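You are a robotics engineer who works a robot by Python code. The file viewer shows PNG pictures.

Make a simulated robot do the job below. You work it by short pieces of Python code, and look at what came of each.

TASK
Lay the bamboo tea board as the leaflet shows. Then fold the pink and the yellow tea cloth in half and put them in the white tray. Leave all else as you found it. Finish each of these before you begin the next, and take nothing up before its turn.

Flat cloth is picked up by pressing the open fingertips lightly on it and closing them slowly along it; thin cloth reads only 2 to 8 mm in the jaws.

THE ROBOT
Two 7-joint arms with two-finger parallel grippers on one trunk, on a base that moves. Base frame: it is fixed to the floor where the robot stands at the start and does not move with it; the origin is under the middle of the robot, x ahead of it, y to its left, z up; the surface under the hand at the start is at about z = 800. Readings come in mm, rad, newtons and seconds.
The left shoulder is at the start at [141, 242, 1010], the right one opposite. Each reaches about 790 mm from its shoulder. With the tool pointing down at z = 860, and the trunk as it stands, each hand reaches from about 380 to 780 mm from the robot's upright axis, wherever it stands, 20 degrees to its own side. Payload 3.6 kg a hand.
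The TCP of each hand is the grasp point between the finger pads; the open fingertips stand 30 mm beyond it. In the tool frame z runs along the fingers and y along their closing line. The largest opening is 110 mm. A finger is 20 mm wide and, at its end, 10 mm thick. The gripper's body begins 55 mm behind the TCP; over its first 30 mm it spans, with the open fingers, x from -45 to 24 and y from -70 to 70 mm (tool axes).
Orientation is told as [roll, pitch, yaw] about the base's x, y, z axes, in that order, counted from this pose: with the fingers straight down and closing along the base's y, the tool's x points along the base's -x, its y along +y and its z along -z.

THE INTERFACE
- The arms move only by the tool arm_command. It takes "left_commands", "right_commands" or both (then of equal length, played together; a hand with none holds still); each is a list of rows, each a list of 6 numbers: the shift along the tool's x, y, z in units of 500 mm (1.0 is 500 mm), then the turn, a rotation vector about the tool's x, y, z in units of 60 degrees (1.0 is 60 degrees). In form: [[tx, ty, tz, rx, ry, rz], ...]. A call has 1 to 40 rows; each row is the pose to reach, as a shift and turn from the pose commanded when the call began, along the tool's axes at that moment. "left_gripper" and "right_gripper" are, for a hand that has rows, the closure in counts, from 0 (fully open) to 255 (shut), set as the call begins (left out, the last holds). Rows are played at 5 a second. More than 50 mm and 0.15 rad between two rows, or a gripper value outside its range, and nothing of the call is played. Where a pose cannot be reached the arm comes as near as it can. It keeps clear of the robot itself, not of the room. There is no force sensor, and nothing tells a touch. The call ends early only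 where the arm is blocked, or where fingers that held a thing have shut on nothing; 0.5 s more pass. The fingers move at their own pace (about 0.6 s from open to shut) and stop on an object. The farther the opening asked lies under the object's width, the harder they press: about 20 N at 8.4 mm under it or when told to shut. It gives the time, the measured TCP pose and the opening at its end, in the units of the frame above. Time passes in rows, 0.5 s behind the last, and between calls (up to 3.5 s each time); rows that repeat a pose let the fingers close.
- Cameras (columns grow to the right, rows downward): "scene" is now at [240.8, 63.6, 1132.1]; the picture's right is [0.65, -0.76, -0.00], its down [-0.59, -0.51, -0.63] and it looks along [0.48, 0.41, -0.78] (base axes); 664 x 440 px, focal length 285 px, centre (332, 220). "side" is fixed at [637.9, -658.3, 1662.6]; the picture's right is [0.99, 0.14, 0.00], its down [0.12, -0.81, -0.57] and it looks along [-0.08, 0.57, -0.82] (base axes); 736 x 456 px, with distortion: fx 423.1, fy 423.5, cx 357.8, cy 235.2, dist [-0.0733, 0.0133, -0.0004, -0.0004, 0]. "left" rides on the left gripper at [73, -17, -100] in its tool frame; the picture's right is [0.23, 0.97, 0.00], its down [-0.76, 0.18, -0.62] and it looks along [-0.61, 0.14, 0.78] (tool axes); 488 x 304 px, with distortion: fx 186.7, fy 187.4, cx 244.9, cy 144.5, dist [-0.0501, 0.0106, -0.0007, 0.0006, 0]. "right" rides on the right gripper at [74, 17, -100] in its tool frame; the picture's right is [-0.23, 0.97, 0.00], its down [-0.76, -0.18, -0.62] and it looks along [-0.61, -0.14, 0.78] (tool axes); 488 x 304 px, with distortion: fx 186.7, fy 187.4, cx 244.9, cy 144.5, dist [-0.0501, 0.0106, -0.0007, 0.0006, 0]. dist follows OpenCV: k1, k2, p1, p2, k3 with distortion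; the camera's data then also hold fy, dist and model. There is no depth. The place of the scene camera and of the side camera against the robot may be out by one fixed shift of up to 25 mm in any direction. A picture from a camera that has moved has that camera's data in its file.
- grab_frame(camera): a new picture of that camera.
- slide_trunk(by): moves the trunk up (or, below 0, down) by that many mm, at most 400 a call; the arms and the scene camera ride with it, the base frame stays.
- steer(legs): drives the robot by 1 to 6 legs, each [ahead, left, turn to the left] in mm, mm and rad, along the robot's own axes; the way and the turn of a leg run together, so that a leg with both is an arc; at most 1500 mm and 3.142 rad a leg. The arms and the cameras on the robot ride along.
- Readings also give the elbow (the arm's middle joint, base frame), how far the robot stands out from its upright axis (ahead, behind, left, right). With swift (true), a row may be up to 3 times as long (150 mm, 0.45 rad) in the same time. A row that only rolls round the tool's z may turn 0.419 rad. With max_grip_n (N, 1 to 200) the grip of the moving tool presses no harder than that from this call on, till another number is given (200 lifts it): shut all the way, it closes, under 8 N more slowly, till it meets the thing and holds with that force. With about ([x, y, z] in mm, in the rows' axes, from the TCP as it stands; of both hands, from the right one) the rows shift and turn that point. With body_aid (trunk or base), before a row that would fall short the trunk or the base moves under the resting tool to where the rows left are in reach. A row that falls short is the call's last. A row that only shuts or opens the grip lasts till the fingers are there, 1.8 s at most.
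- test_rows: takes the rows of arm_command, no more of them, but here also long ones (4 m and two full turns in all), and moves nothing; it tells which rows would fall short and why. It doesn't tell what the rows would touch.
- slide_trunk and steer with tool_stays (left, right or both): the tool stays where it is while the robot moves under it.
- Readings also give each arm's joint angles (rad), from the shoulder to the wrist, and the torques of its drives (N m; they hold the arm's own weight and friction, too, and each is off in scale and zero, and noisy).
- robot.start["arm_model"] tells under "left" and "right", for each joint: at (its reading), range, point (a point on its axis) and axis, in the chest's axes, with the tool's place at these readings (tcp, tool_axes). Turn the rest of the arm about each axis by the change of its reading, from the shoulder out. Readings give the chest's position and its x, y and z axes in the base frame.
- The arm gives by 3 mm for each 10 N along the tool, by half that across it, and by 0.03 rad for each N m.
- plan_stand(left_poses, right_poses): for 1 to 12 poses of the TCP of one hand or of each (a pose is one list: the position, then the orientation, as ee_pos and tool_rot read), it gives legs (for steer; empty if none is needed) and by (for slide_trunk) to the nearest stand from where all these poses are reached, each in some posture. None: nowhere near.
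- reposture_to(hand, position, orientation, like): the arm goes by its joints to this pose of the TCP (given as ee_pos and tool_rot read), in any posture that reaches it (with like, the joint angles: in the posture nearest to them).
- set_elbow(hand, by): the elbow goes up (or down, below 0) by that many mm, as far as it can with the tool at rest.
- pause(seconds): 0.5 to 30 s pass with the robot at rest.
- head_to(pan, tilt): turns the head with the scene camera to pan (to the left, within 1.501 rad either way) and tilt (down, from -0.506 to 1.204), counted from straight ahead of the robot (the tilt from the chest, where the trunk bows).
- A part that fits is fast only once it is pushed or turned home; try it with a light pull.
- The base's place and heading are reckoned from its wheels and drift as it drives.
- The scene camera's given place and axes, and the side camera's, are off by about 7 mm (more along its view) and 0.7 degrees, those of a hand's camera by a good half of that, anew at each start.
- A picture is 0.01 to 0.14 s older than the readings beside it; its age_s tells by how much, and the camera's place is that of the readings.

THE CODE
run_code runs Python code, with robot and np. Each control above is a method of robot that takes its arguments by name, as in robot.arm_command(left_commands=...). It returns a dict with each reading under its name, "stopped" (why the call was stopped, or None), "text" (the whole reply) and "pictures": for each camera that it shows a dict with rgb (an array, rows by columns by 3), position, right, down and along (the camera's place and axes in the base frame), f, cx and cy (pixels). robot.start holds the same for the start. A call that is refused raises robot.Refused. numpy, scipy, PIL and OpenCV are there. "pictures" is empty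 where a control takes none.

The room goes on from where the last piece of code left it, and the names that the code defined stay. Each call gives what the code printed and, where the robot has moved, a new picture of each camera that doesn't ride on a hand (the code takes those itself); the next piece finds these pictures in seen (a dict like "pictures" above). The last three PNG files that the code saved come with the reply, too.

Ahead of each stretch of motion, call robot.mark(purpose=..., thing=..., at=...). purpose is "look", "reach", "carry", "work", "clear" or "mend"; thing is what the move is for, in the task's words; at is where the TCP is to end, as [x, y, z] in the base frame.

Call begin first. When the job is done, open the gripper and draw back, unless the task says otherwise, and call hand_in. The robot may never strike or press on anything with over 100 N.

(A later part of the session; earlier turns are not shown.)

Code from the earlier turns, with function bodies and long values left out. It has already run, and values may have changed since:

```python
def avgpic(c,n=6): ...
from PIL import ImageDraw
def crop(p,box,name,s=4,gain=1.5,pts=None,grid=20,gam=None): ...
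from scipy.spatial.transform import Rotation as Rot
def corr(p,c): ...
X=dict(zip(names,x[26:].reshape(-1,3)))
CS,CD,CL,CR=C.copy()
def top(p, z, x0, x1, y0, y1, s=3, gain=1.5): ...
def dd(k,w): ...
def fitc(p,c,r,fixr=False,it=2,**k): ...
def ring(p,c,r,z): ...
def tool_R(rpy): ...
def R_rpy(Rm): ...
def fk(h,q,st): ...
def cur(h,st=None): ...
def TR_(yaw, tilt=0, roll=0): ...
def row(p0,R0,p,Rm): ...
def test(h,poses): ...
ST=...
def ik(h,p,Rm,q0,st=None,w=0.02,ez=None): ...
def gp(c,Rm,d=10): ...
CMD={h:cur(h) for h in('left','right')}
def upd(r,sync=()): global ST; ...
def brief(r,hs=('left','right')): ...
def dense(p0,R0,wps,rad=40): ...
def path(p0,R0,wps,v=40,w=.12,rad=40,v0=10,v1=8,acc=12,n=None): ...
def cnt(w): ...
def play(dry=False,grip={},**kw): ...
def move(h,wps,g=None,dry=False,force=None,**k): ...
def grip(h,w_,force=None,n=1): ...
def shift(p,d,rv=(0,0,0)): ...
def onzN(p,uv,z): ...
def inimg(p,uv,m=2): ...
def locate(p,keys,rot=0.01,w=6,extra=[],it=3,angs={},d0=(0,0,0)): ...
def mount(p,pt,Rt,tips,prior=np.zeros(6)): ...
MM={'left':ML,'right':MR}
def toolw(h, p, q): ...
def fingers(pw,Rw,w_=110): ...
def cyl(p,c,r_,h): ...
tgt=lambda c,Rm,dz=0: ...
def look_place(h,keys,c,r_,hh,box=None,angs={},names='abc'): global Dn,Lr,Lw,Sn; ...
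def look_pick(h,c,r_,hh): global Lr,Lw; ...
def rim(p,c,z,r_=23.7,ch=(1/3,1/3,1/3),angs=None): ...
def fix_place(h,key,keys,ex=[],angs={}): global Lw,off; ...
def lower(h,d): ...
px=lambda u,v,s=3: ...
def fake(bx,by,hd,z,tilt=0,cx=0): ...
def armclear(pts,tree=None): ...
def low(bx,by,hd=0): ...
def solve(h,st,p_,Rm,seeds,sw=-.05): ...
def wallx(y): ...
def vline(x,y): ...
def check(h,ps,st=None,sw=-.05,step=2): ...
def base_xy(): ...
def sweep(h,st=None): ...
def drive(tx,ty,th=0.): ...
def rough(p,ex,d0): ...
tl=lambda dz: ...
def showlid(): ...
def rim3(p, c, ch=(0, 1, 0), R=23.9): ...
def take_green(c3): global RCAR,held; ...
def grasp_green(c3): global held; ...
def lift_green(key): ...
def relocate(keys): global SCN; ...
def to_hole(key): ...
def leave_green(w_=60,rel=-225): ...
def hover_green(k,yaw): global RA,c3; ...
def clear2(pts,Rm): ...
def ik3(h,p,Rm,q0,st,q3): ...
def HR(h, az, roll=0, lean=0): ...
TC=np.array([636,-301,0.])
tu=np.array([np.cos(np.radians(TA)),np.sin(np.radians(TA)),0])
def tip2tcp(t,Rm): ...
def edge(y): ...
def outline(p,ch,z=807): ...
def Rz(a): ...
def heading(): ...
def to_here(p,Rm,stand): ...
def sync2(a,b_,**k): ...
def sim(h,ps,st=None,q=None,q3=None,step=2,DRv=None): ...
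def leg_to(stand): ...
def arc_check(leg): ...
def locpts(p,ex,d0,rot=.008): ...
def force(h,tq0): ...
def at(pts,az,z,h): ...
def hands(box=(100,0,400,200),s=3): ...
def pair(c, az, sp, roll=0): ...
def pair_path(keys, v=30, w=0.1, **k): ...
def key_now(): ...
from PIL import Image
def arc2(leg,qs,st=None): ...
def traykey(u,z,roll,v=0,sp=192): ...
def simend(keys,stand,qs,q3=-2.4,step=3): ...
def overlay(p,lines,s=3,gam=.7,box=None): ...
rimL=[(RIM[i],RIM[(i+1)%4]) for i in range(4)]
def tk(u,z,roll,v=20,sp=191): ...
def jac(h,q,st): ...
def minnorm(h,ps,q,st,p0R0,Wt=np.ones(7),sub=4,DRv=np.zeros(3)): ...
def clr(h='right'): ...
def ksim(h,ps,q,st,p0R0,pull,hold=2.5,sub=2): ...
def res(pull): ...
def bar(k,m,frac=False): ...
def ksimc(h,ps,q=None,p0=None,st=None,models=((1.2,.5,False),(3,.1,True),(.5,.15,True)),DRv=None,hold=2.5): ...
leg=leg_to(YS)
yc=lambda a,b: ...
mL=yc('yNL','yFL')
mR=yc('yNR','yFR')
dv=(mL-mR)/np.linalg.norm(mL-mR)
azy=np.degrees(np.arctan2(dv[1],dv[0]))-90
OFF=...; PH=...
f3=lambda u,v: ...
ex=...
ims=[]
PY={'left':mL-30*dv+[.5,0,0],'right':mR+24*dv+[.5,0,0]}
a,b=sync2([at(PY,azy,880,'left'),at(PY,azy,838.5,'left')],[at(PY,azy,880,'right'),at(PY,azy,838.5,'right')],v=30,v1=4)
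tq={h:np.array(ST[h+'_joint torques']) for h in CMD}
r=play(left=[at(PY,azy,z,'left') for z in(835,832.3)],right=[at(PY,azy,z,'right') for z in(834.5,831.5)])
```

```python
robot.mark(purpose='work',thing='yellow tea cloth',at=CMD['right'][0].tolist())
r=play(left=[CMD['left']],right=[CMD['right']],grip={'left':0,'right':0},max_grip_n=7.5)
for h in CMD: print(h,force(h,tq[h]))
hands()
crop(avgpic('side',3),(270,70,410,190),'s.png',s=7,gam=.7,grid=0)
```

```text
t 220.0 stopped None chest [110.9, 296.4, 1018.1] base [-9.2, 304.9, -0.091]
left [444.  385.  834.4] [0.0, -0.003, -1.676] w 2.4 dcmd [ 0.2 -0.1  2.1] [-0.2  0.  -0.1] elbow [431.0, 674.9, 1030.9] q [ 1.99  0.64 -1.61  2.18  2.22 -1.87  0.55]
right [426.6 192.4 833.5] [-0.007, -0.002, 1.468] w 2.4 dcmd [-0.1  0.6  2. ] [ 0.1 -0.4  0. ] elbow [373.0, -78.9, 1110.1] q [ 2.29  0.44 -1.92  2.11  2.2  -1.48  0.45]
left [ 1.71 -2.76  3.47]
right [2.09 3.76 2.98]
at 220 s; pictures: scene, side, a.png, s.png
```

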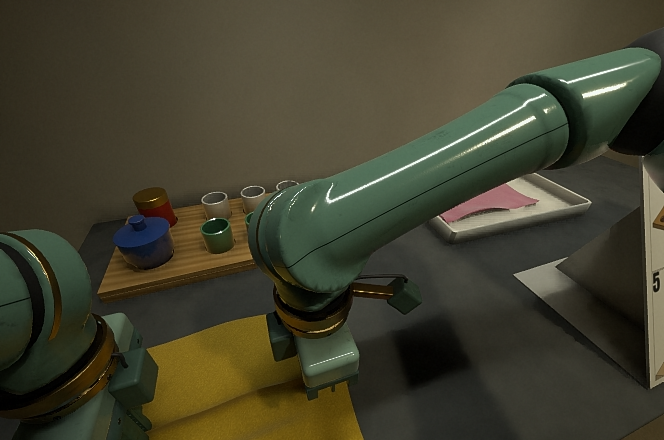

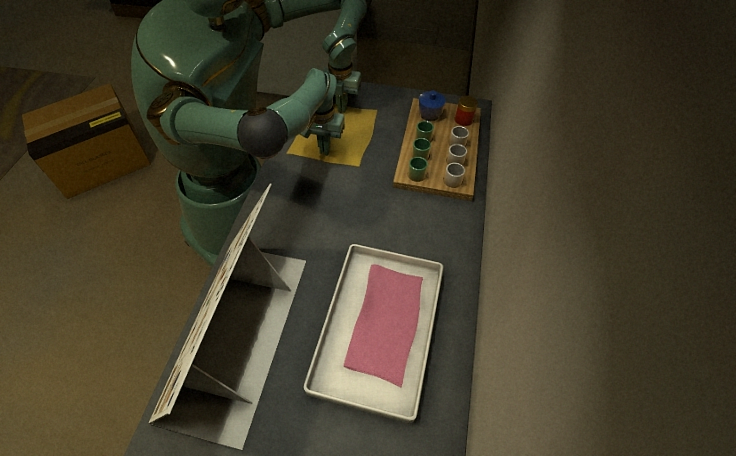

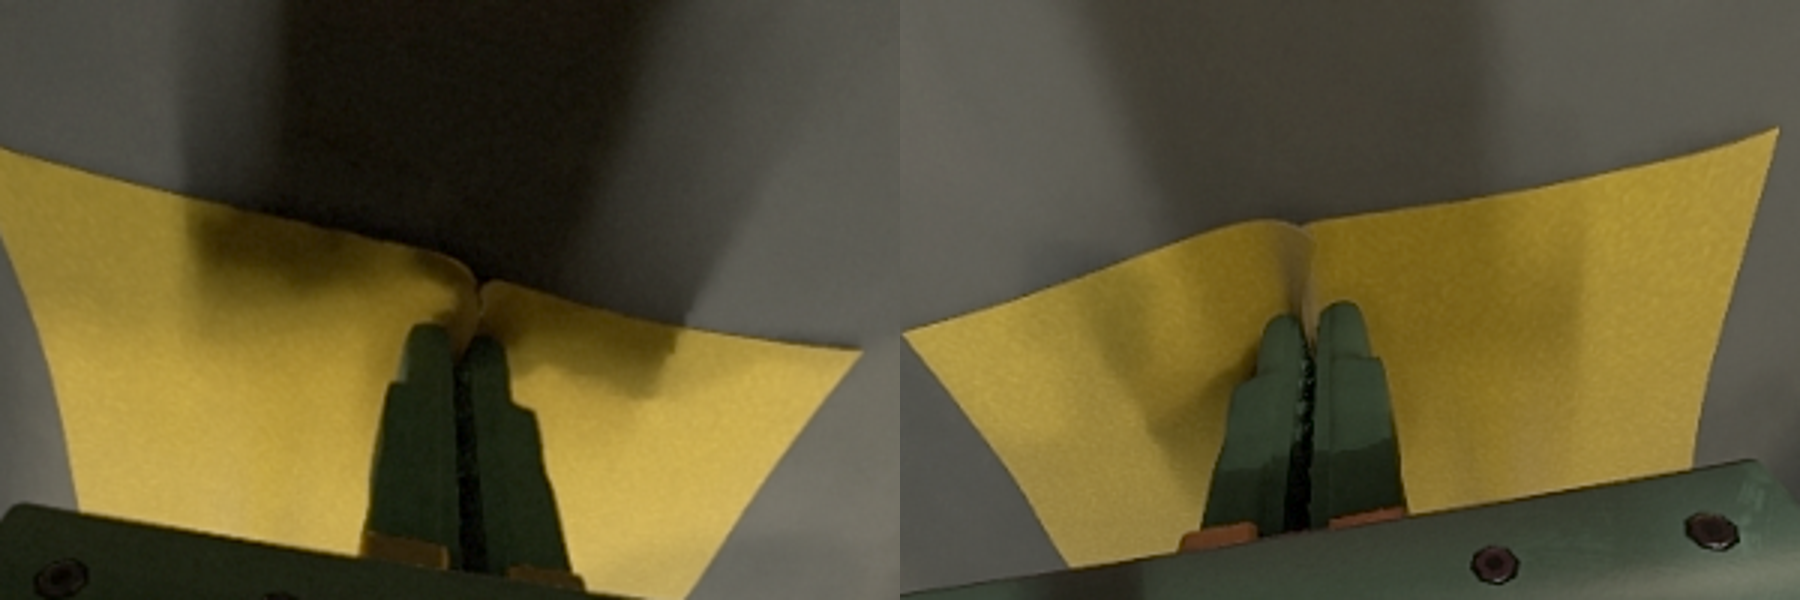

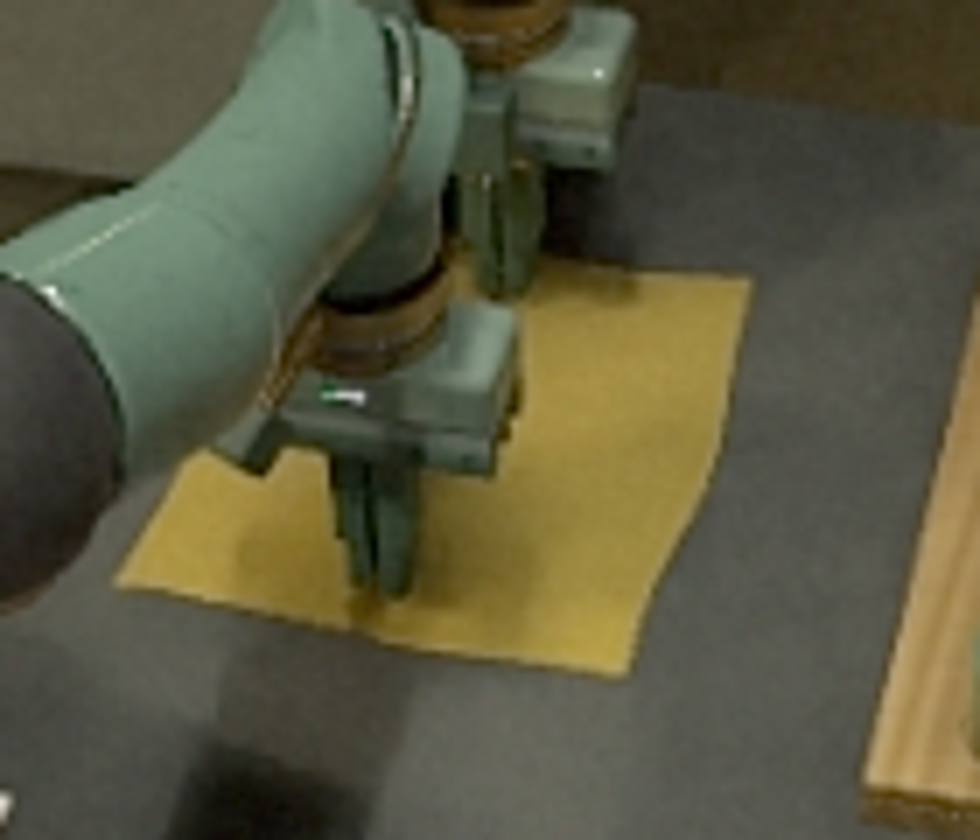

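```python
k0=key_now();print(k0)
cc=np.r_[base_xy(),0]+Rz(heading())@[705,-2,0]
sp=k0[5]-3
KY=[k0,(k0[0],k0[1],935,k0[3],0,sp),(540,280,1022,-6.5,14,sp),(cc[0],cc[1],1025,heading()-1.5,27,sp)]
a0,b0_=pair_path([k0,(k0[0],k0[1],935,k0[3],0,sp)],v=18,v1=18)
a,b=pair_path(KY,v=22,w=.085,rad=60)
t=robot.test_rows(left_commands=[row(*CMD['left'],p,Rm) for p,Rm in a],right_commands=[row(*CMD['right'],p,Rm) for p,Rm in b])['text'];print(len(a),t)
print(np.array([(x[0]+30*x[1][:,2]+y[0]+30*y[1][:,2])/2 for x,y in zip(a,b)]).round())
if 'every row is in reach' in t:
    robot.mark(purpose='work',thing='yellow tea cloth',at=b[-1][0].tolist())
    r=play(left=a,right=b)
    hands((60,0,440,220),2)
    crop(avgpic('side',3),(340,0,500,190),'s.png',s=5,gam=.7,grid=0)
    q=np.array(ST['right_joint angles'])
    for q3 in(q[2],-2.2,-2.4,-2.5):
        qq,e,pts=ik3('right',*CMD['right'],q,ST,q3);print(q3,qq,round(e,1),pts[3])
```

```text
[435.25 288.42 801.9   -5.05   0.   194.05]
22 every row is in reach
[[ 435.  288.  809.]
 [ 435.  288.  821.]
 [ 435.  288.  840.]
 [ 435.  288.  861.]
 [ 435.  288.  882.]
 [ 438.  288.  903.]
 [ 444.  288.  924.]
 [ 454.  287.  943.]
 [ 467.  286.  959.]
 [ 482.  285.  974.]
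 [ 498.  283.  987.]
 [ 516.  281.  999.]
 [ 534.  279. 1009.]
 [ 554.  275. 1016.]
 [ 574.  271. 1021.]
 [ 595.  266. 1023.]
 [ 615.  261. 1023.]
 [ 636.  256. 1024.]
 [ 656.  251. 1024.]
 [ 674.  246. 1025.]
 [ 685.  243. 1025.]
 [ 691.  242. 1025.]]
t 224.8 stopped None chest [111.6, 296.4, 1017.6] base [-9.2, 304.9, -0.091]
left [ 689.1  338.6 1051.5] [0.466, 0.0, -1.684] w 2.8 dcmd [ 0.7  0.2 -0.2] [0.  0.3 0.2] elbow [448.0, 565.1, 1108.0] q [ 2.21  0.27 -1.34  1.17  2.04 -2.05 -0.03]
right [ 666.9  149.1 1051.7] [-0.467, 0.002, 1.457] w 2.4 dcmd [ 0.7  0.4 -0. ] [-0.1  0.3  0.1] elbow [370.9, -30.0, 1158.9] q [ 2.43  0.28 -1.73  1.2   2.21 -1.76 -0.1 ]
-1.728 [ 2.43  0.29 -1.73  1.21  2.2  -1.76 -0.09] 0.0 [ 370.93  -31.1  1158.85]
-2.2 [ 2.68  0.19 -2.2   1.21  2.48 -1.4  -0.32] 0.0 [ 339.59   -1.71 1214.79]
-2.4 [ 2.77  0.11 -2.4   1.21  2.64 -1.27 -0.45] 0.0 [ 326.22   20.9  1233.63]
-2.5 [ 2.81  0.06 -2.5   1.21  2.74 -1.21 -0.53] 0.0 [ 319.83   34.41 1241.27]
at 226 s; pictures: scene, side, a.png, s.png
```

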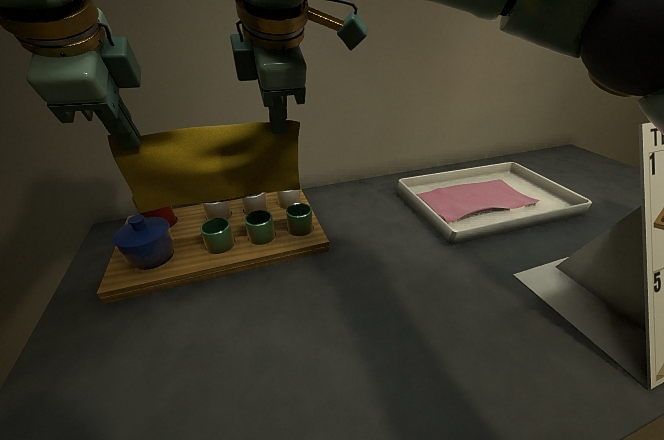

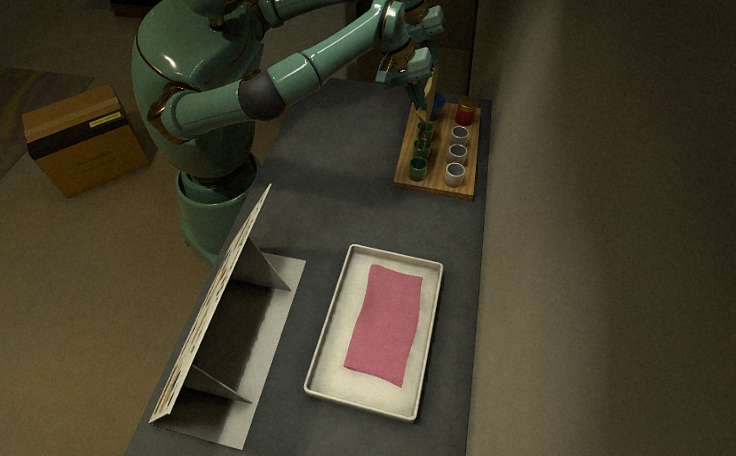

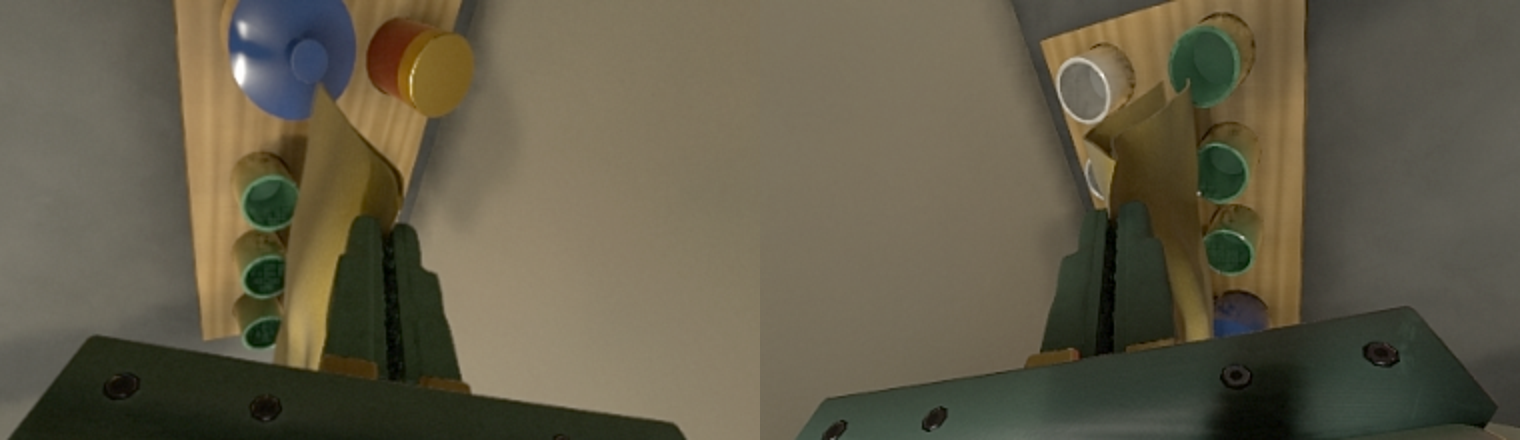

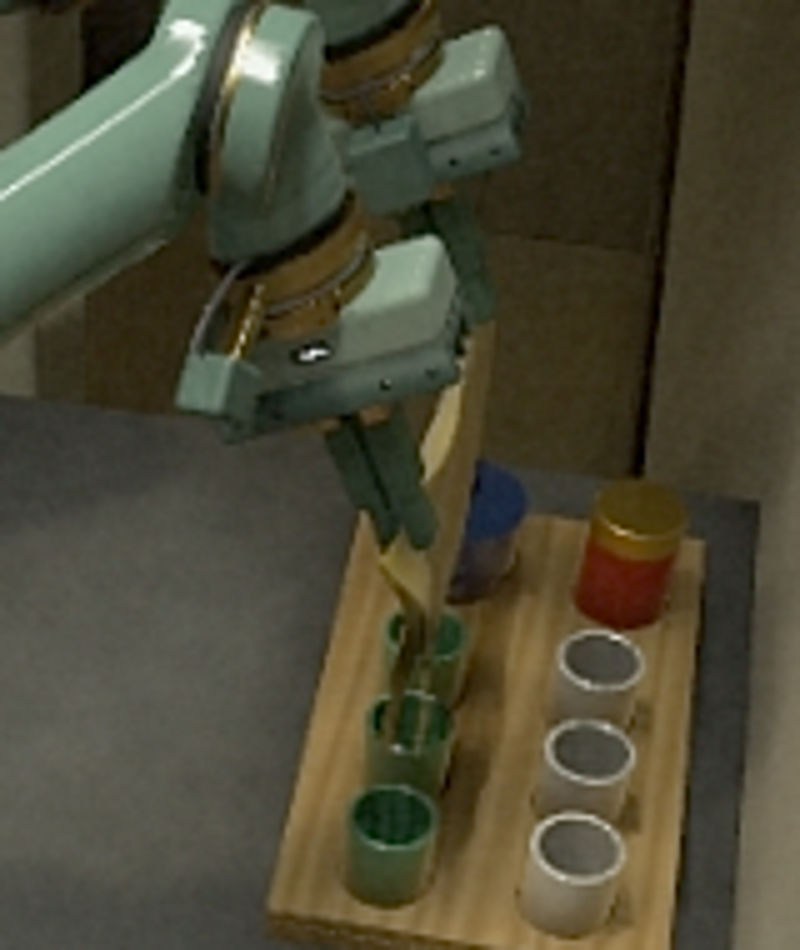

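```python
robot.mark(purpose='carry',thing='yellow tea cloth',at=[665,-388,1051])
r=upd(robot.set_elbow(hand='right',by=85.));brief(r,['right'])
DR=np.array([1.5,5,0]);OM=np.array([1.5,5,5.])
leg=leg_to((-12,-232,-5));print(leg)
arc2(leg,{h:ST[h+'_joint angles'] for h in CMD})
if ST['right_joint angles'][2]<-2.35:
    r=upd(robot.steer(legs=[leg]),sync=['left','right']);brief(r);print(key_now(),clr(),clr('left'))
    OFF={'left':np.array([-1.5,4,4.5]),'right':np.array([-3.5,-1,5.])}
    PH={h:avgpic(h,4) for h in('left','right')}
    ims=[overlay(shift(corr(PH[h],MM[h]),OFF[h],np.zeros(3)),rimL,box=bx) for h,bx in(('left',(20,0,320,220)),('right',(168,0,468,220)))]
    Image.fromarray(np.hstack([np.array(i) for i in ims])).save('a.png')
    overlay(corr(avgpic('side'),CD),[],s=4,box=(200,170,500,440)).save('s.png')
```

```text
t 227.2 stopped None chest [111.3, 296.2, 1018.2] base [-9.2, 304.9, -0.091]
right [ 666.5  149.2 1051.9] [-0.467, 0.002, 1.457] w 2.4 dcmd [0.3 0.5 0.2] [-0.1  0.3  0.1] elbow [318.8, 36.8, 1242.1] q [ 2.81  0.05 -2.51  1.2   2.77 -1.22 -0.54]
[46.30452367047105, -542.2836244871462, 0.0]
{'left': [501, 455, 409, 365, 322, 281, 243, 210, 184, 170, 162, 128], 'right': [221, 187, 159, 139, 131, 128, 125, 123, 120, 117, 115, 112]} 
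 edge dist, base inset [(287, 50), (283, 54), (279, 58), (275, 62), (271, 66), (267, 70), (263, 74), (259, 78), (255, 82), (251, 86), (247, 90), (243, 94)] 
 [[679, 249, 1052], [678, 101, 1052], [677, -48, 1052], [676, -196, 1052]] [676, -295, 1052]
t 230.4 stopped None chest [108.1, -227.0, 1018.1] base [-11.8, -215.6, -0.093]
left [ 686.1 -186.9 1052. ] [0.468, 0.0, -1.688] w 2.8 dcmd [0. 0. 0.] [0. 0. 0.] elbow [446.2, 39.0, 1108.0] q [ 2.21  0.27 -1.34  1.17  2.04 -2.05 -0.03]
right [ 662.7 -376.3 1051.8] [-0.468, 0.002, 1.452] w 2.4 dcmd [0. 0. 0.] [0. 0. 0.] elbow [314.9, -488.1, 1242.1] q [ 2.81  0.05 -2.51  1.2   2.76 -1.22 -0.54]
[ 687.84 -283.22 1025.13   -7.04   26.81  190.92] 115 144
at 231 s; pictures: scene, side, a.png, s.png
```

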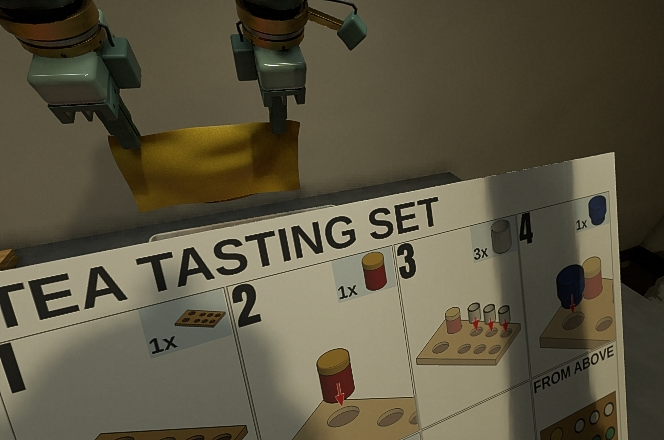

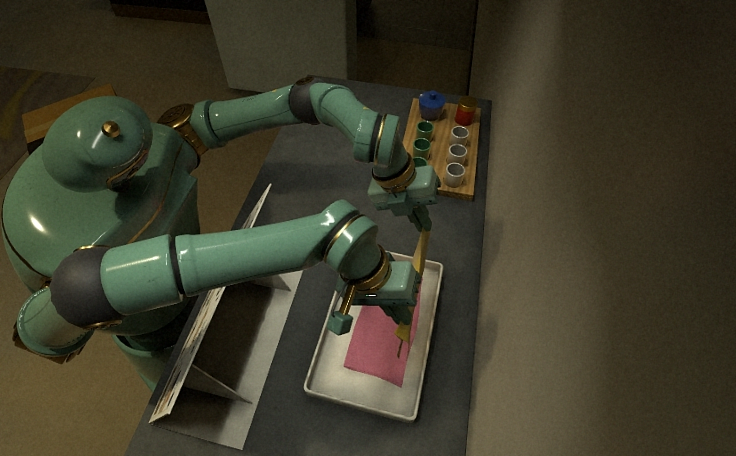

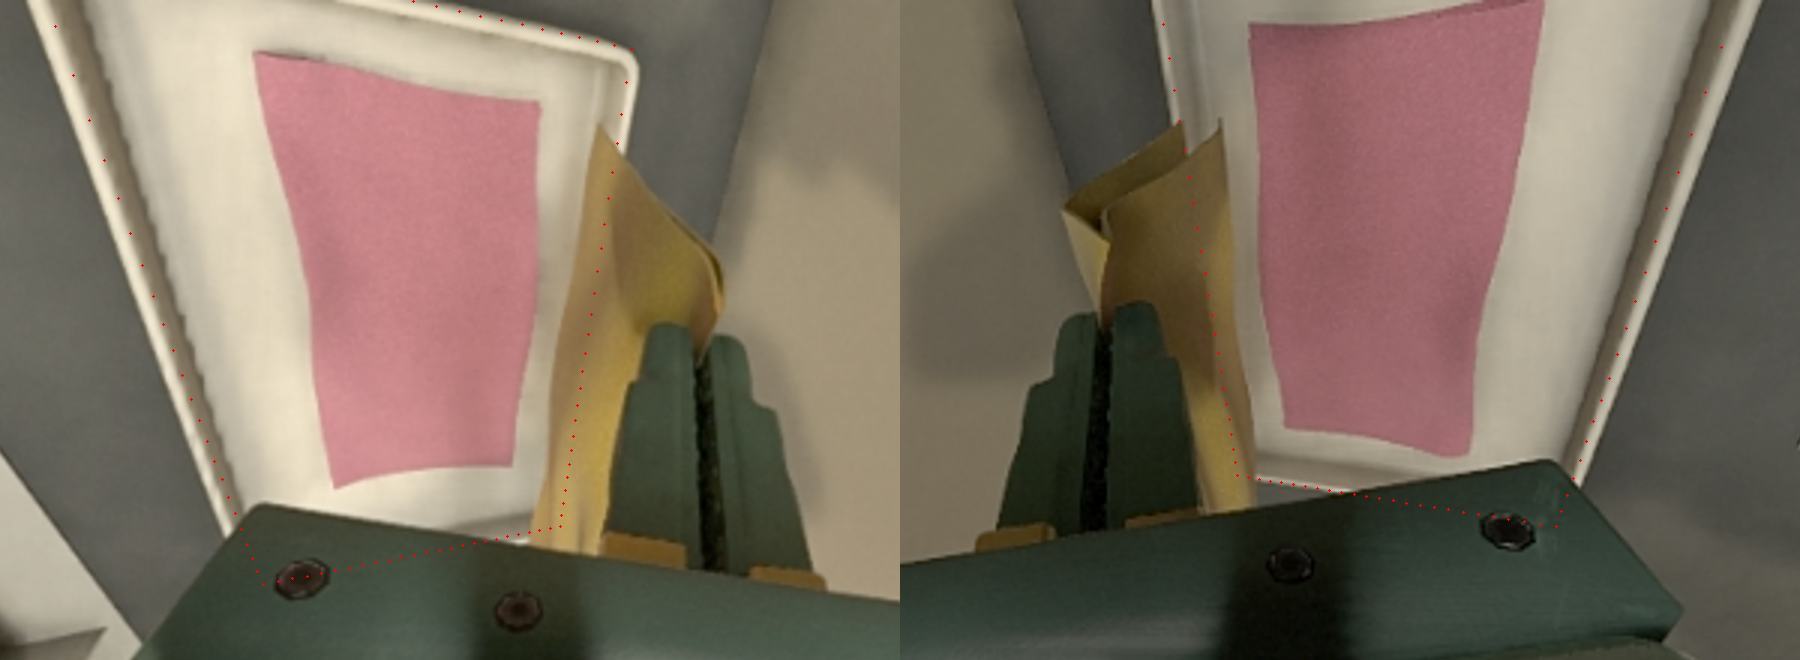

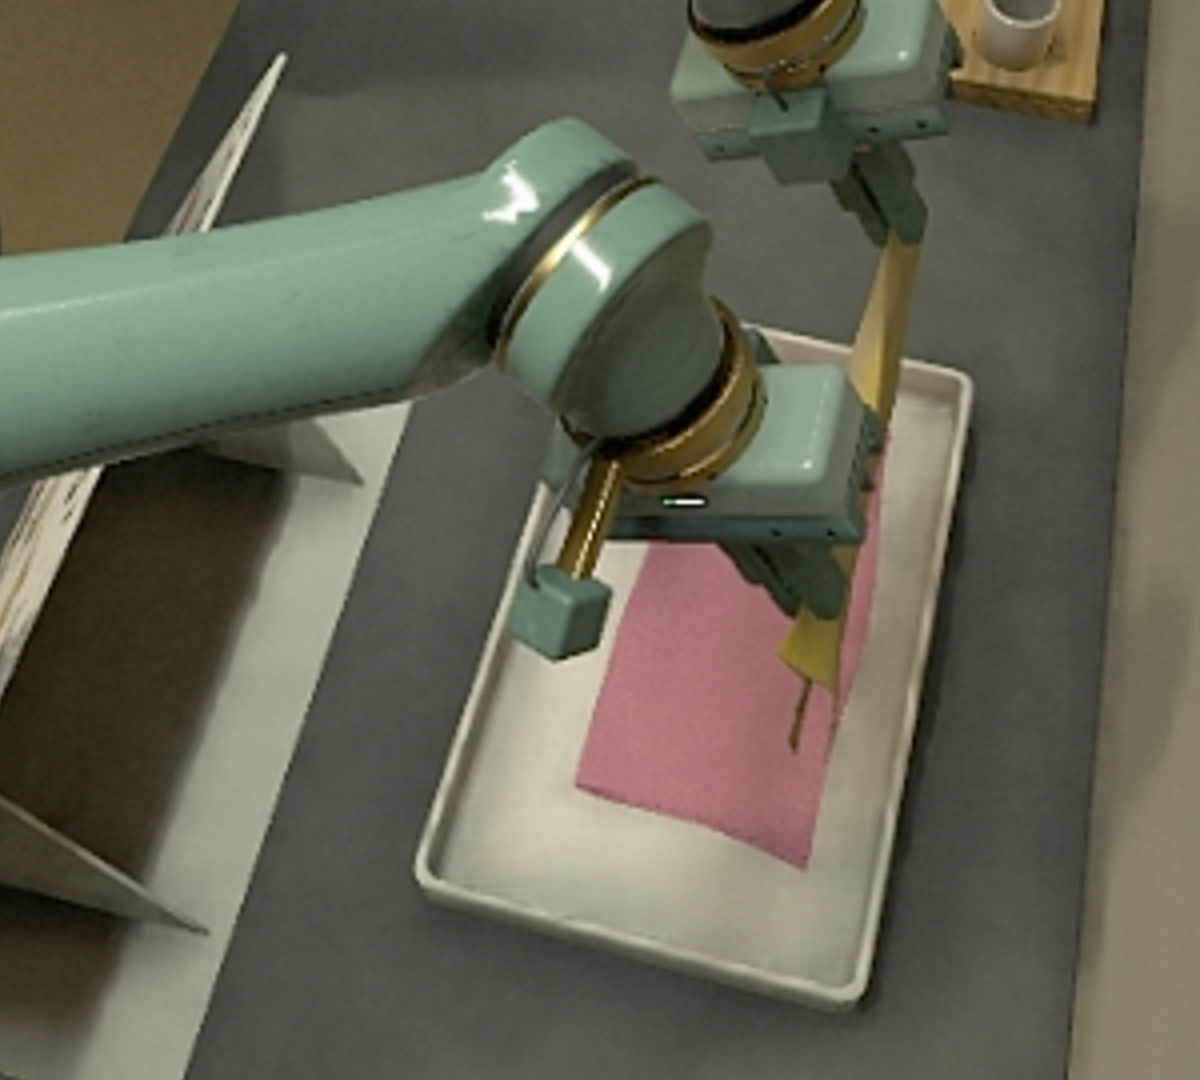

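```python
OM=np.array([-3.5,1,5.])
Y1=[key_now(),tk(84,962,26,v=19),tk(82,924,26,v=19),tk(56,907,25,v=19),tk(33,890,23.5,v=19)]
Y2=[Y1[-1],tk(12,868,22,v=19),tk(-12,845,20,v=19),tk(-21,836,19,v=19)]
a1,b1=pair_path(Y1,v=20,w=.085,rad=20);a2,b2=pair_path(Y2,v=15,w=.085,rad=20)
print(len(a1),len(a2));print(np.array([[((x[0]+30*x[1][:,2]+y[0]+30*y[1][:,2])/2+OM-TC)@tu,(x[0]+30*x[1][:,2])[2]+5] for x,y in zip(a1+a2,b1+b2)]).round().tolist())
Y3=[Y2[-1],tk(-33,850,18,v=19),tk(-32,900,18,v=19),tk(-10,1005,25,v=60),tk(10,1025,28,v=180)]
a3,b3=pair_path(Y3,v=32,w=.085,rad=40)
ksimc('right',b1+[b1[-1]]*2+b2+[b2[-1]]*6+b3);ksimc('left',a1+a2+a3,models=((1.2,.5,False),))
play(left=a1+a2,right=b1+b2,dry=True)
```

```text
11 7
[[49.0, 1024.0], [56.0, 1013.0], [64.0, 997.0], [74.0, 980.0], [81.0, 962.0], [83.0, 942.0], [77.0, 924.0], [63.0, 911.0], [48.0, 901.0], [38.0, 894.0], [33.0, 890.0], [29.0, 885.0], [21.0, 877.0], [11.0, 867.0], [1.0, 857.0], [-9.0, 848.0], [-17.0, 840.0], [-21.0, 836.0]]
right [107, 95, 81, 66, 52, 43, 39, 42, 44, 43, 42, 40, 38, 36, 33, 30, 27, 23, 19, 16, 15, 14, 13, 12, 11, 10, 12, 17, 26, 37, 50, 61, 70, 74, 72, 68, 64, 59, 56, 53, 53, 52] [ 2.52 -0.14 -1.89  0.94  2.36 -1.65 -0.01]
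right [98, 80, 63, 47, 34, 25, 20, 22, 23, 22, 21, 19, 18, 16, 15, 13, 10, 7, 3, 1, 0, 0, 0, -1, -1, -2, 0, 6, 15, 27, 41, 52, 61, 68, 66, 63, 59, 55, 51, 49, 48, 47] [ 2.5  -0.14 -1.84  0.94  2.32 -1.69  0.01]
right [109, 98, 84, 70, 56, 45, 40, 42, 43, 42, 40, 37, 34, 32, 29, 25, 21, 16, 12, 9, 8, 6, 4, 3, 1, 0, 1, 6, 14, 24, 36, 45, 53, 58, 57, 53, 49, 45, 42, 39, 38, 37] [ 2.45 -0.13 -1.75  0.94  2.26 -1.75  0.04]
left [136, 133, 129, 126, 123, 125, 126, 124, 119, 116, 114, 112, 109, 105, 102, 98, 94, 92, 88, 83, 81, 85, 91, 101, 103, 109, 120, 134, 148, 160, 168, 173, 173, 173] [ 2.17  0.73 -1.29  1.52  2.1  -2.07 -0.13]
18 rows: every row is in reach
at 231 s; pictures: scene, side
```

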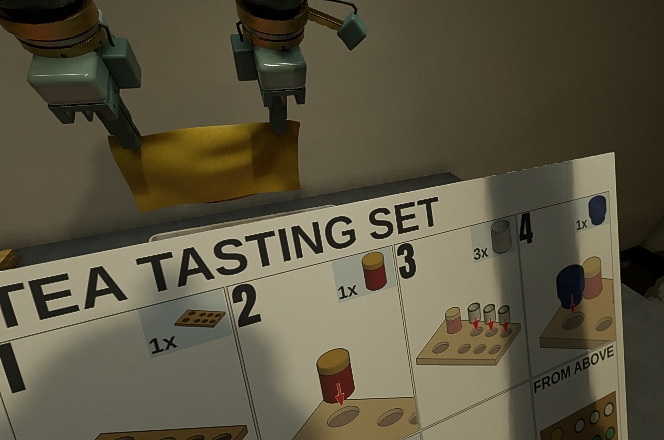

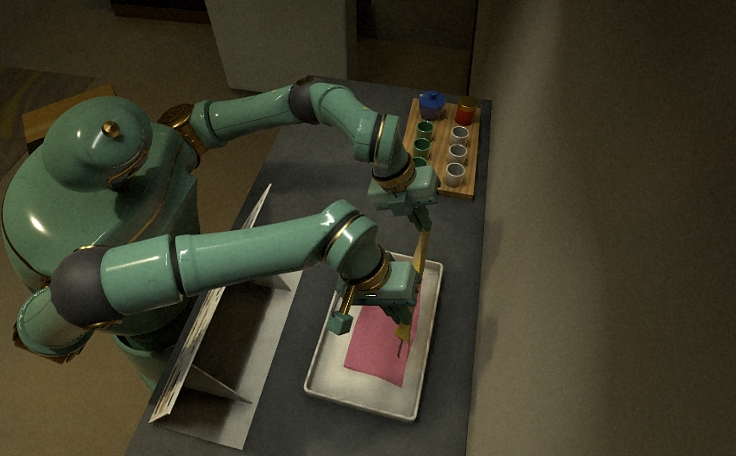

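```python
robot.mark(purpose='carry',thing='yellow tea cloth',at=b2[-1][0].tolist())
r=play(left=a1,right=b1);print(clr(),clr('left'))
overlay(corr(avgpic('side',3),CD),[],s=4,box=(200,170,500,440)).save('s.png')
hands((60,0,440,220),2)
ksimc('right',b2+[b2[-1]]*6+b3)
```

```text
t 233.3 stopped None chest [108.3, -227.5, 1018.0] base [-11.8, -215.6, -0.093]
left [ 673.5 -191.5  912.4] [0.407, -0.003, -1.687] w 2.8 dcmd [ 0.1 -0.9 -0.1] [-0.2  0.2 -0.2] elbow [456.9, 64.9, 1033.0] q [ 1.97  0.36 -1.41  1.41  1.84 -1.87  0.04]
right [ 651.9 -381.4  912.7] [-0.41, 0.004, 1.459] w 2.4 dcmd [ 0.2 -1.   0.2] [-0.2  0.   0.1] elbow [366.9, -561.0, 1154.9] q [ 2.45  0.29 -2.15  1.45  2.13 -1.25 -0.15]
29 115
right [26, 25, 23, 20, 16, 13, 11, 10, 9, 8, 8, 7, 6, 9, 14, 23, 34, 48, 59, 67, 72, 70, 66, 62, 58, 54, 52, 51, 51] [ 2.52 -0.14 -1.88  0.94  2.35 -1.66 -0.01]
right [24, 21, 18, 14, 10, 6, 3, 2, 1, 0, 0, -1, -1, 1, 7, 16, 27, 41, 52, 62, 68, 66, 63, 59, 55, 51, 49, 48, 47] [ 2.5  -0.14 -1.84  0.94  2.32 -1.69  0.01]
right [25, 22, 19, 15, 11, 7, 5, 3, 1, 0, -1, -2, -4, -2, 2, 10, 21, 32, 41, 50, 55, 54, 50, 47, 43, 40, 38, 37, 35] [ 2.45 -0.13 -1.74  0.94  2.25 -1.76  0.05]
at 233 s; pictures: scene, side, s.png, a.png
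```

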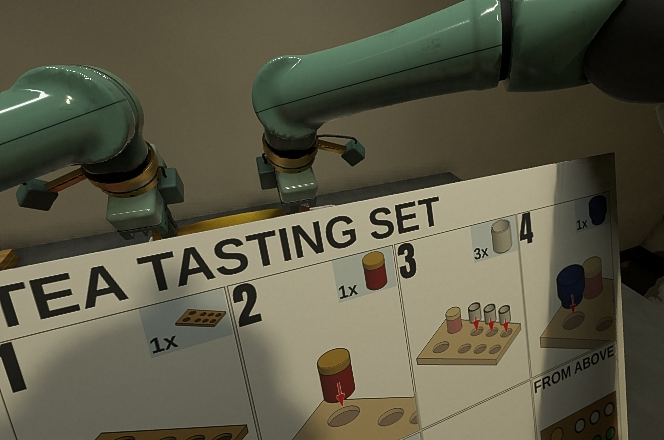

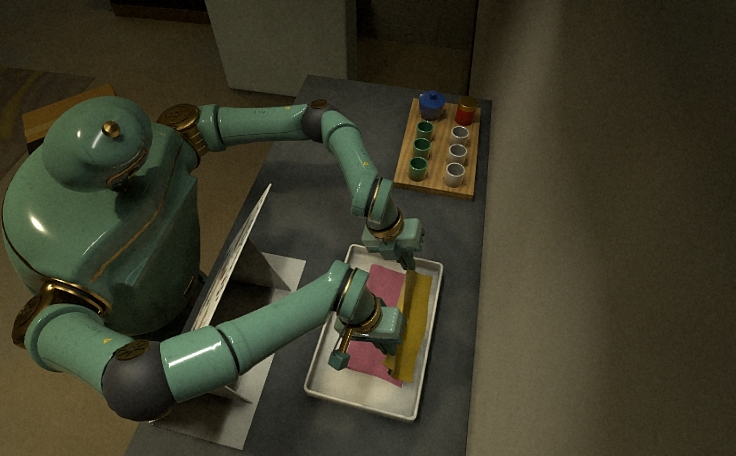

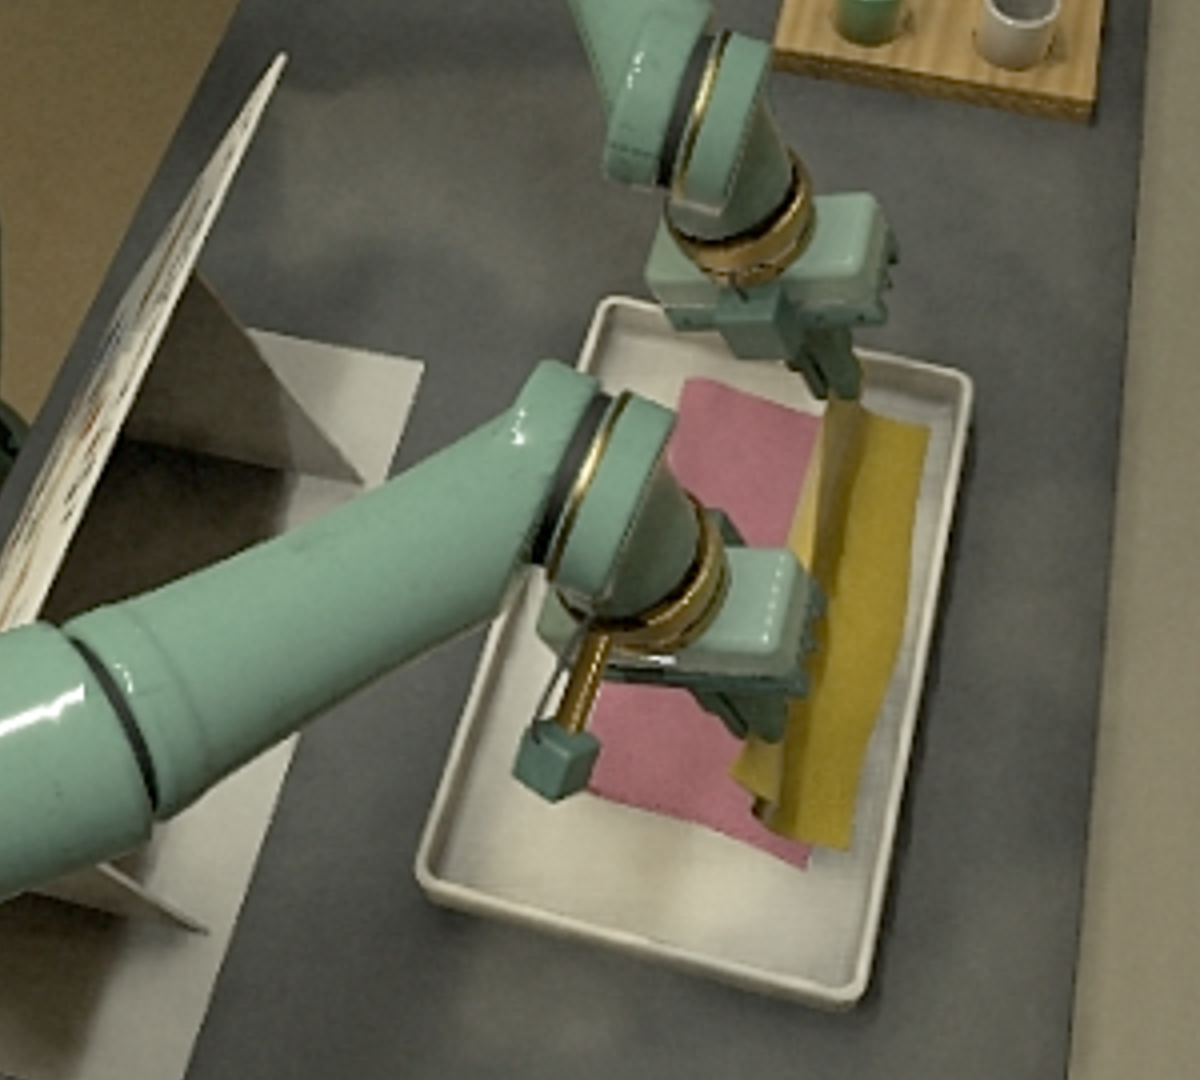

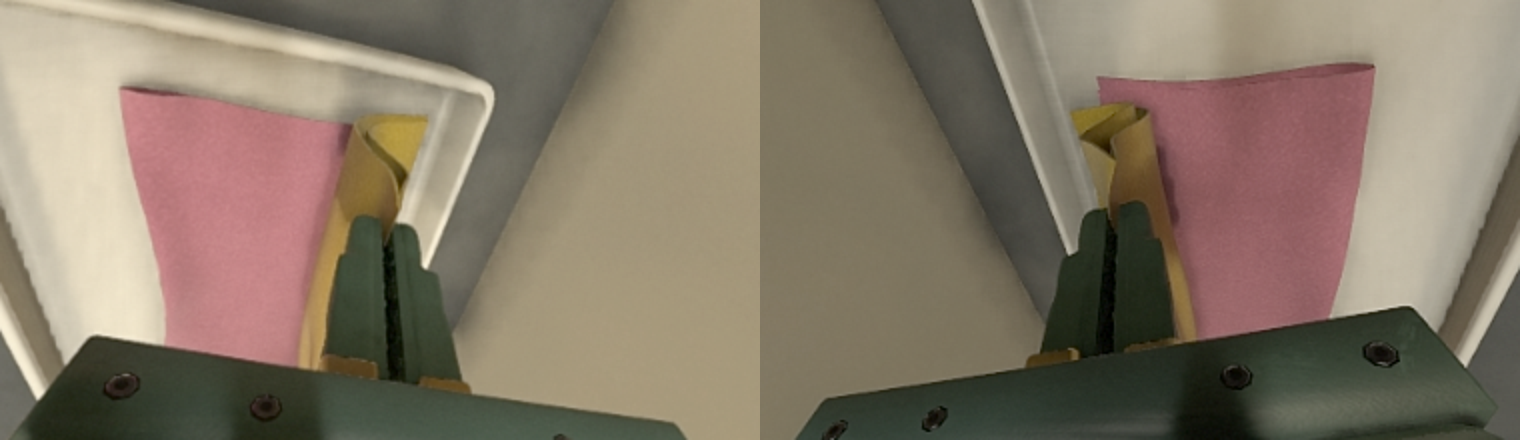

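```python
r=upd(robot.set_elbow(hand='right',by=42.));brief(r,['right']);print(clr())
Y2=[key_now(),tk(12,868,22,v=19),tk(-13,844,20,v=19),tk(-23,835,19,v=19)]
a2,b2=pair_path(Y2,v=15,w=.085,rad=20)
r=play(left=a2,right=b2);print(clr(),clr('left'))
overlay(corr(avgpic('side',3),CD),[],s=4,box=(200,170,500,440)).save('s.png')
hands((40,0,460,220),2)
```

```text
t 234.4 stopped None chest [108.9, -227.9, 1017.2] base [-11.8, -215.7, -0.093]
right [ 652.  -381.4  912.2] [-0.409, 0.003, 1.461] w 2.4 dcmd [ 0.3 -1.  -0.3] [-0.2  0.1  0.2] elbow [352.0, -521.2, 1195.0] q [ 2.62  0.15 -2.44  1.45  2.35 -0.99 -0.33]
62
t 236.8 stopped None chest [108.9, -227.7, 1017.4] base [-11.8, -215.6, -0.093]
left [ 620.1 -185.5  857.8] [0.328, -0.003, -1.686] w 2.8 dcmd [ 0.2 -1.  -0.6] [-0.1  0.2 -0.1] elbow [453.0, 90.9, 1010.9] q [ 1.91  0.44 -1.47  1.65  1.86 -1.86  0.2 ]
right [ 598.4 -375.2  858.4] [-0.332, -0.003, 1.459] w 2.4 dcmd [ 0.1 -0.9  0. ] [ 0.2 -0.   0.1] elbow [362.9, -568.1, 1157.0] q [ 2.48  0.31 -2.25  1.68  2.07 -1.12 -0.02]
23 91
at 237 s; pictures: scene, side, s.png, a.png
```

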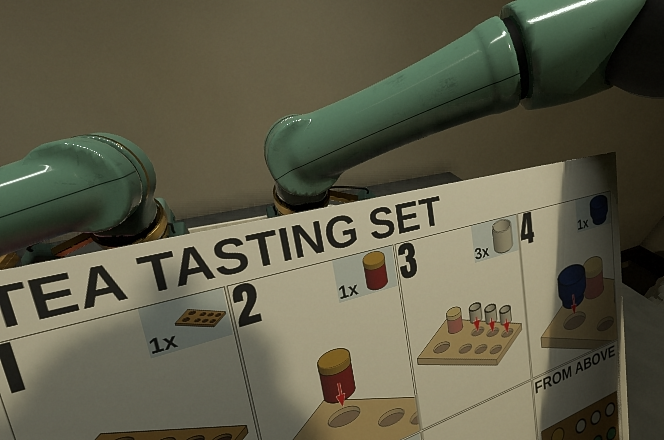

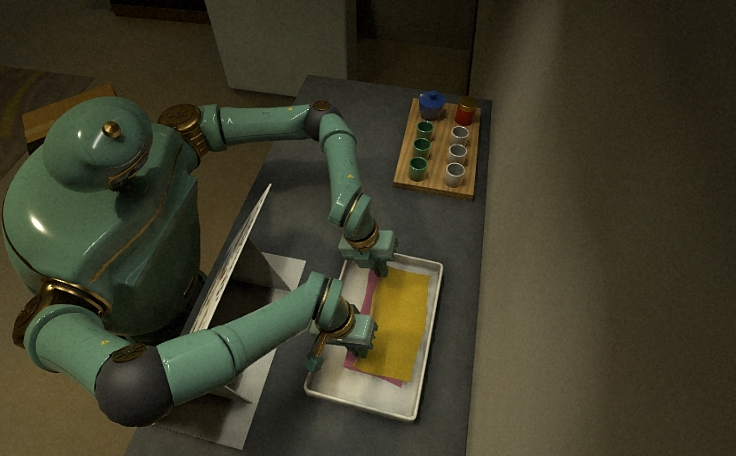

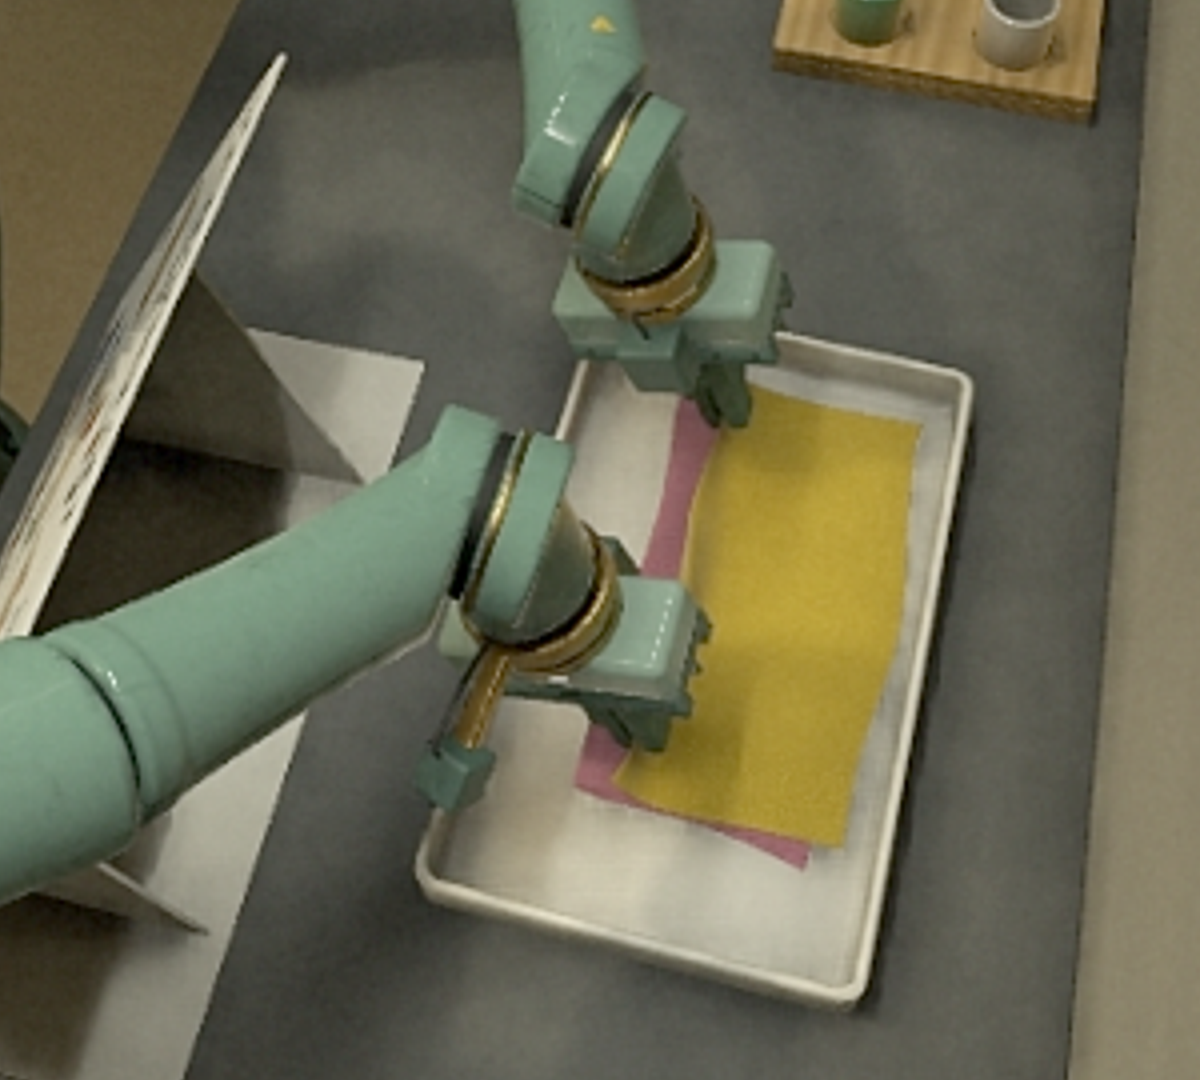

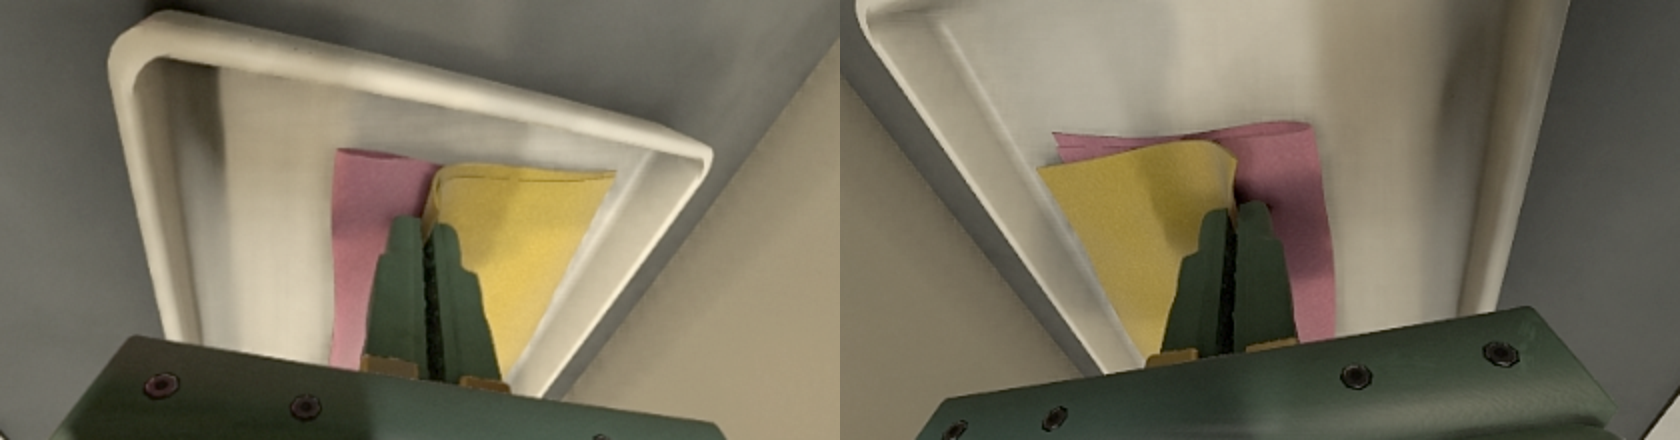

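```python
Y3=[key_now(),tk(-35,849,18,v=19),tk(-34,900,18,v=19),tk(-10,1005,25,v=60),tk(0,1040,28,v=190)]
a3,b3=pair_path(Y3,v=32,w=.085,rad=40,v0=6)
a3=[CMD['left']]+a3;b3=[CMD['right']]+b3
ksimc('right',[b3[0]]*3+b3)
t=robot.test_rows(left_commands=[row(*CMD['left'],p,Rm) for p,Rm in a3],right_commands=[row(*CMD['right'],p,Rm) for p,Rm in b3])['text'];print(t)
if 'every row is in reach' in t:
    robot.mark(purpose='clear',thing='yellow tea cloth',at=b3[-1][0].tolist())
    r=play(left=a3[:8],right=b3[:8],grip={'left':30,'right':30},max_grip_n=200);print(clr(),key_now())
    hands((0,0,488,220),2)
    r=play(left=a3[8:],right=b3[8:],grip={'left':110,'right':110});print(clr(),clr('left'),key_now())
    pd_=corr(avgpic('side',8),CD)
    overlay(pd_,[],s=4,box=(200,170,500,440)).save('s.png')
    im=top(pd_,813,480,800,-520,-80,s=2,gain=1.3);im=im if isinstance(im,Image.Image) else Image.fromarray(np.clip(im,0,255).astype(np.uint8));im.save('t.png')
```

```text
right [21, 19, 18, 17, 19, 24, 32, 43, 57, 67, 75, 78, 76, 74, 70, 67, 63, 60, 59, 58] [ 2.55 -0.18 -1.86  0.91  2.4  -1.7   0.  ]
right [18, 15, 11, 9, 10, 14, 22, 34, 49, 59, 68, 72, 71, 68, 64, 61, 57, 54, 52, 51] [ 2.52 -0.17 -1.8   0.91  2.35 -1.75  0.03]
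right [21, 18, 17, 15, 16, 20, 28, 38, 50, 58, 65, 68, 67, 63, 60, 57, 53, 51, 49, 48] [ 2.5  -0.16 -1.77  0.91  2.32 -1.77  0.05]
every row is in reach
t 239.7 stopped None chest [108.6, -227.7, 1017.6] base [-11.8, -215.6, -0.093]
left [ 628.8 -153.  1003.9] [0.412, 0.0, -1.684] w 30.8 dcmd [-0.3 -0.9 -0.3] [-0.  -0.1  0. ] elbow [437.0, 106.9, 1093.0] q [ 2.18  0.49 -1.41  1.58  2.13 -2.04  0.17]
right [ 607.6 -342.  1003.3] [-0.407, 0.001, 1.461] w 30.4 dcmd [ 0.1 -0.1 -0.9] [-0.   0.2  0.2] elbow [341.0, -551.0, 1199.1] q [ 2.61  0.27 -2.02  1.5   2.32 -1.47 -0.02]
74 [ 630.21 -248.39  976.73   -6.5    23.51  191.  ]
t 241.7 stopped None chest [108.5, -227.7, 1017.6] base [-11.8, -215.6, -0.093]
left [ 657.7  -17.7 1061.2] [0.485, 0.002, -1.681] w 109.9 dcmd [-0.1 -1.  -0.3] [0.1 0.2 0.2] elbow [398.9, 182.1, 1092.1] q [ 2.22  0.76 -1.3   1.53  2.15 -2.1  -0.12]
right [ 636.1 -207.8 1060.5] [-0.485, -0.001, 1.457] w 109.9 dcmd [-0.1 -1.3 -1. ] [ 0.1  0.2 -0. ] elbow [355.8, -410.9, 1187.9] q [ 2.57 -0.18 -1.92  0.92  2.44 -1.67 -0.02]
64 177 [ 661.01 -113.22 1035.     -6.5    28.    191.  ]
at 242 s; pictures: scene, side, a.png, s.png, t.png
```

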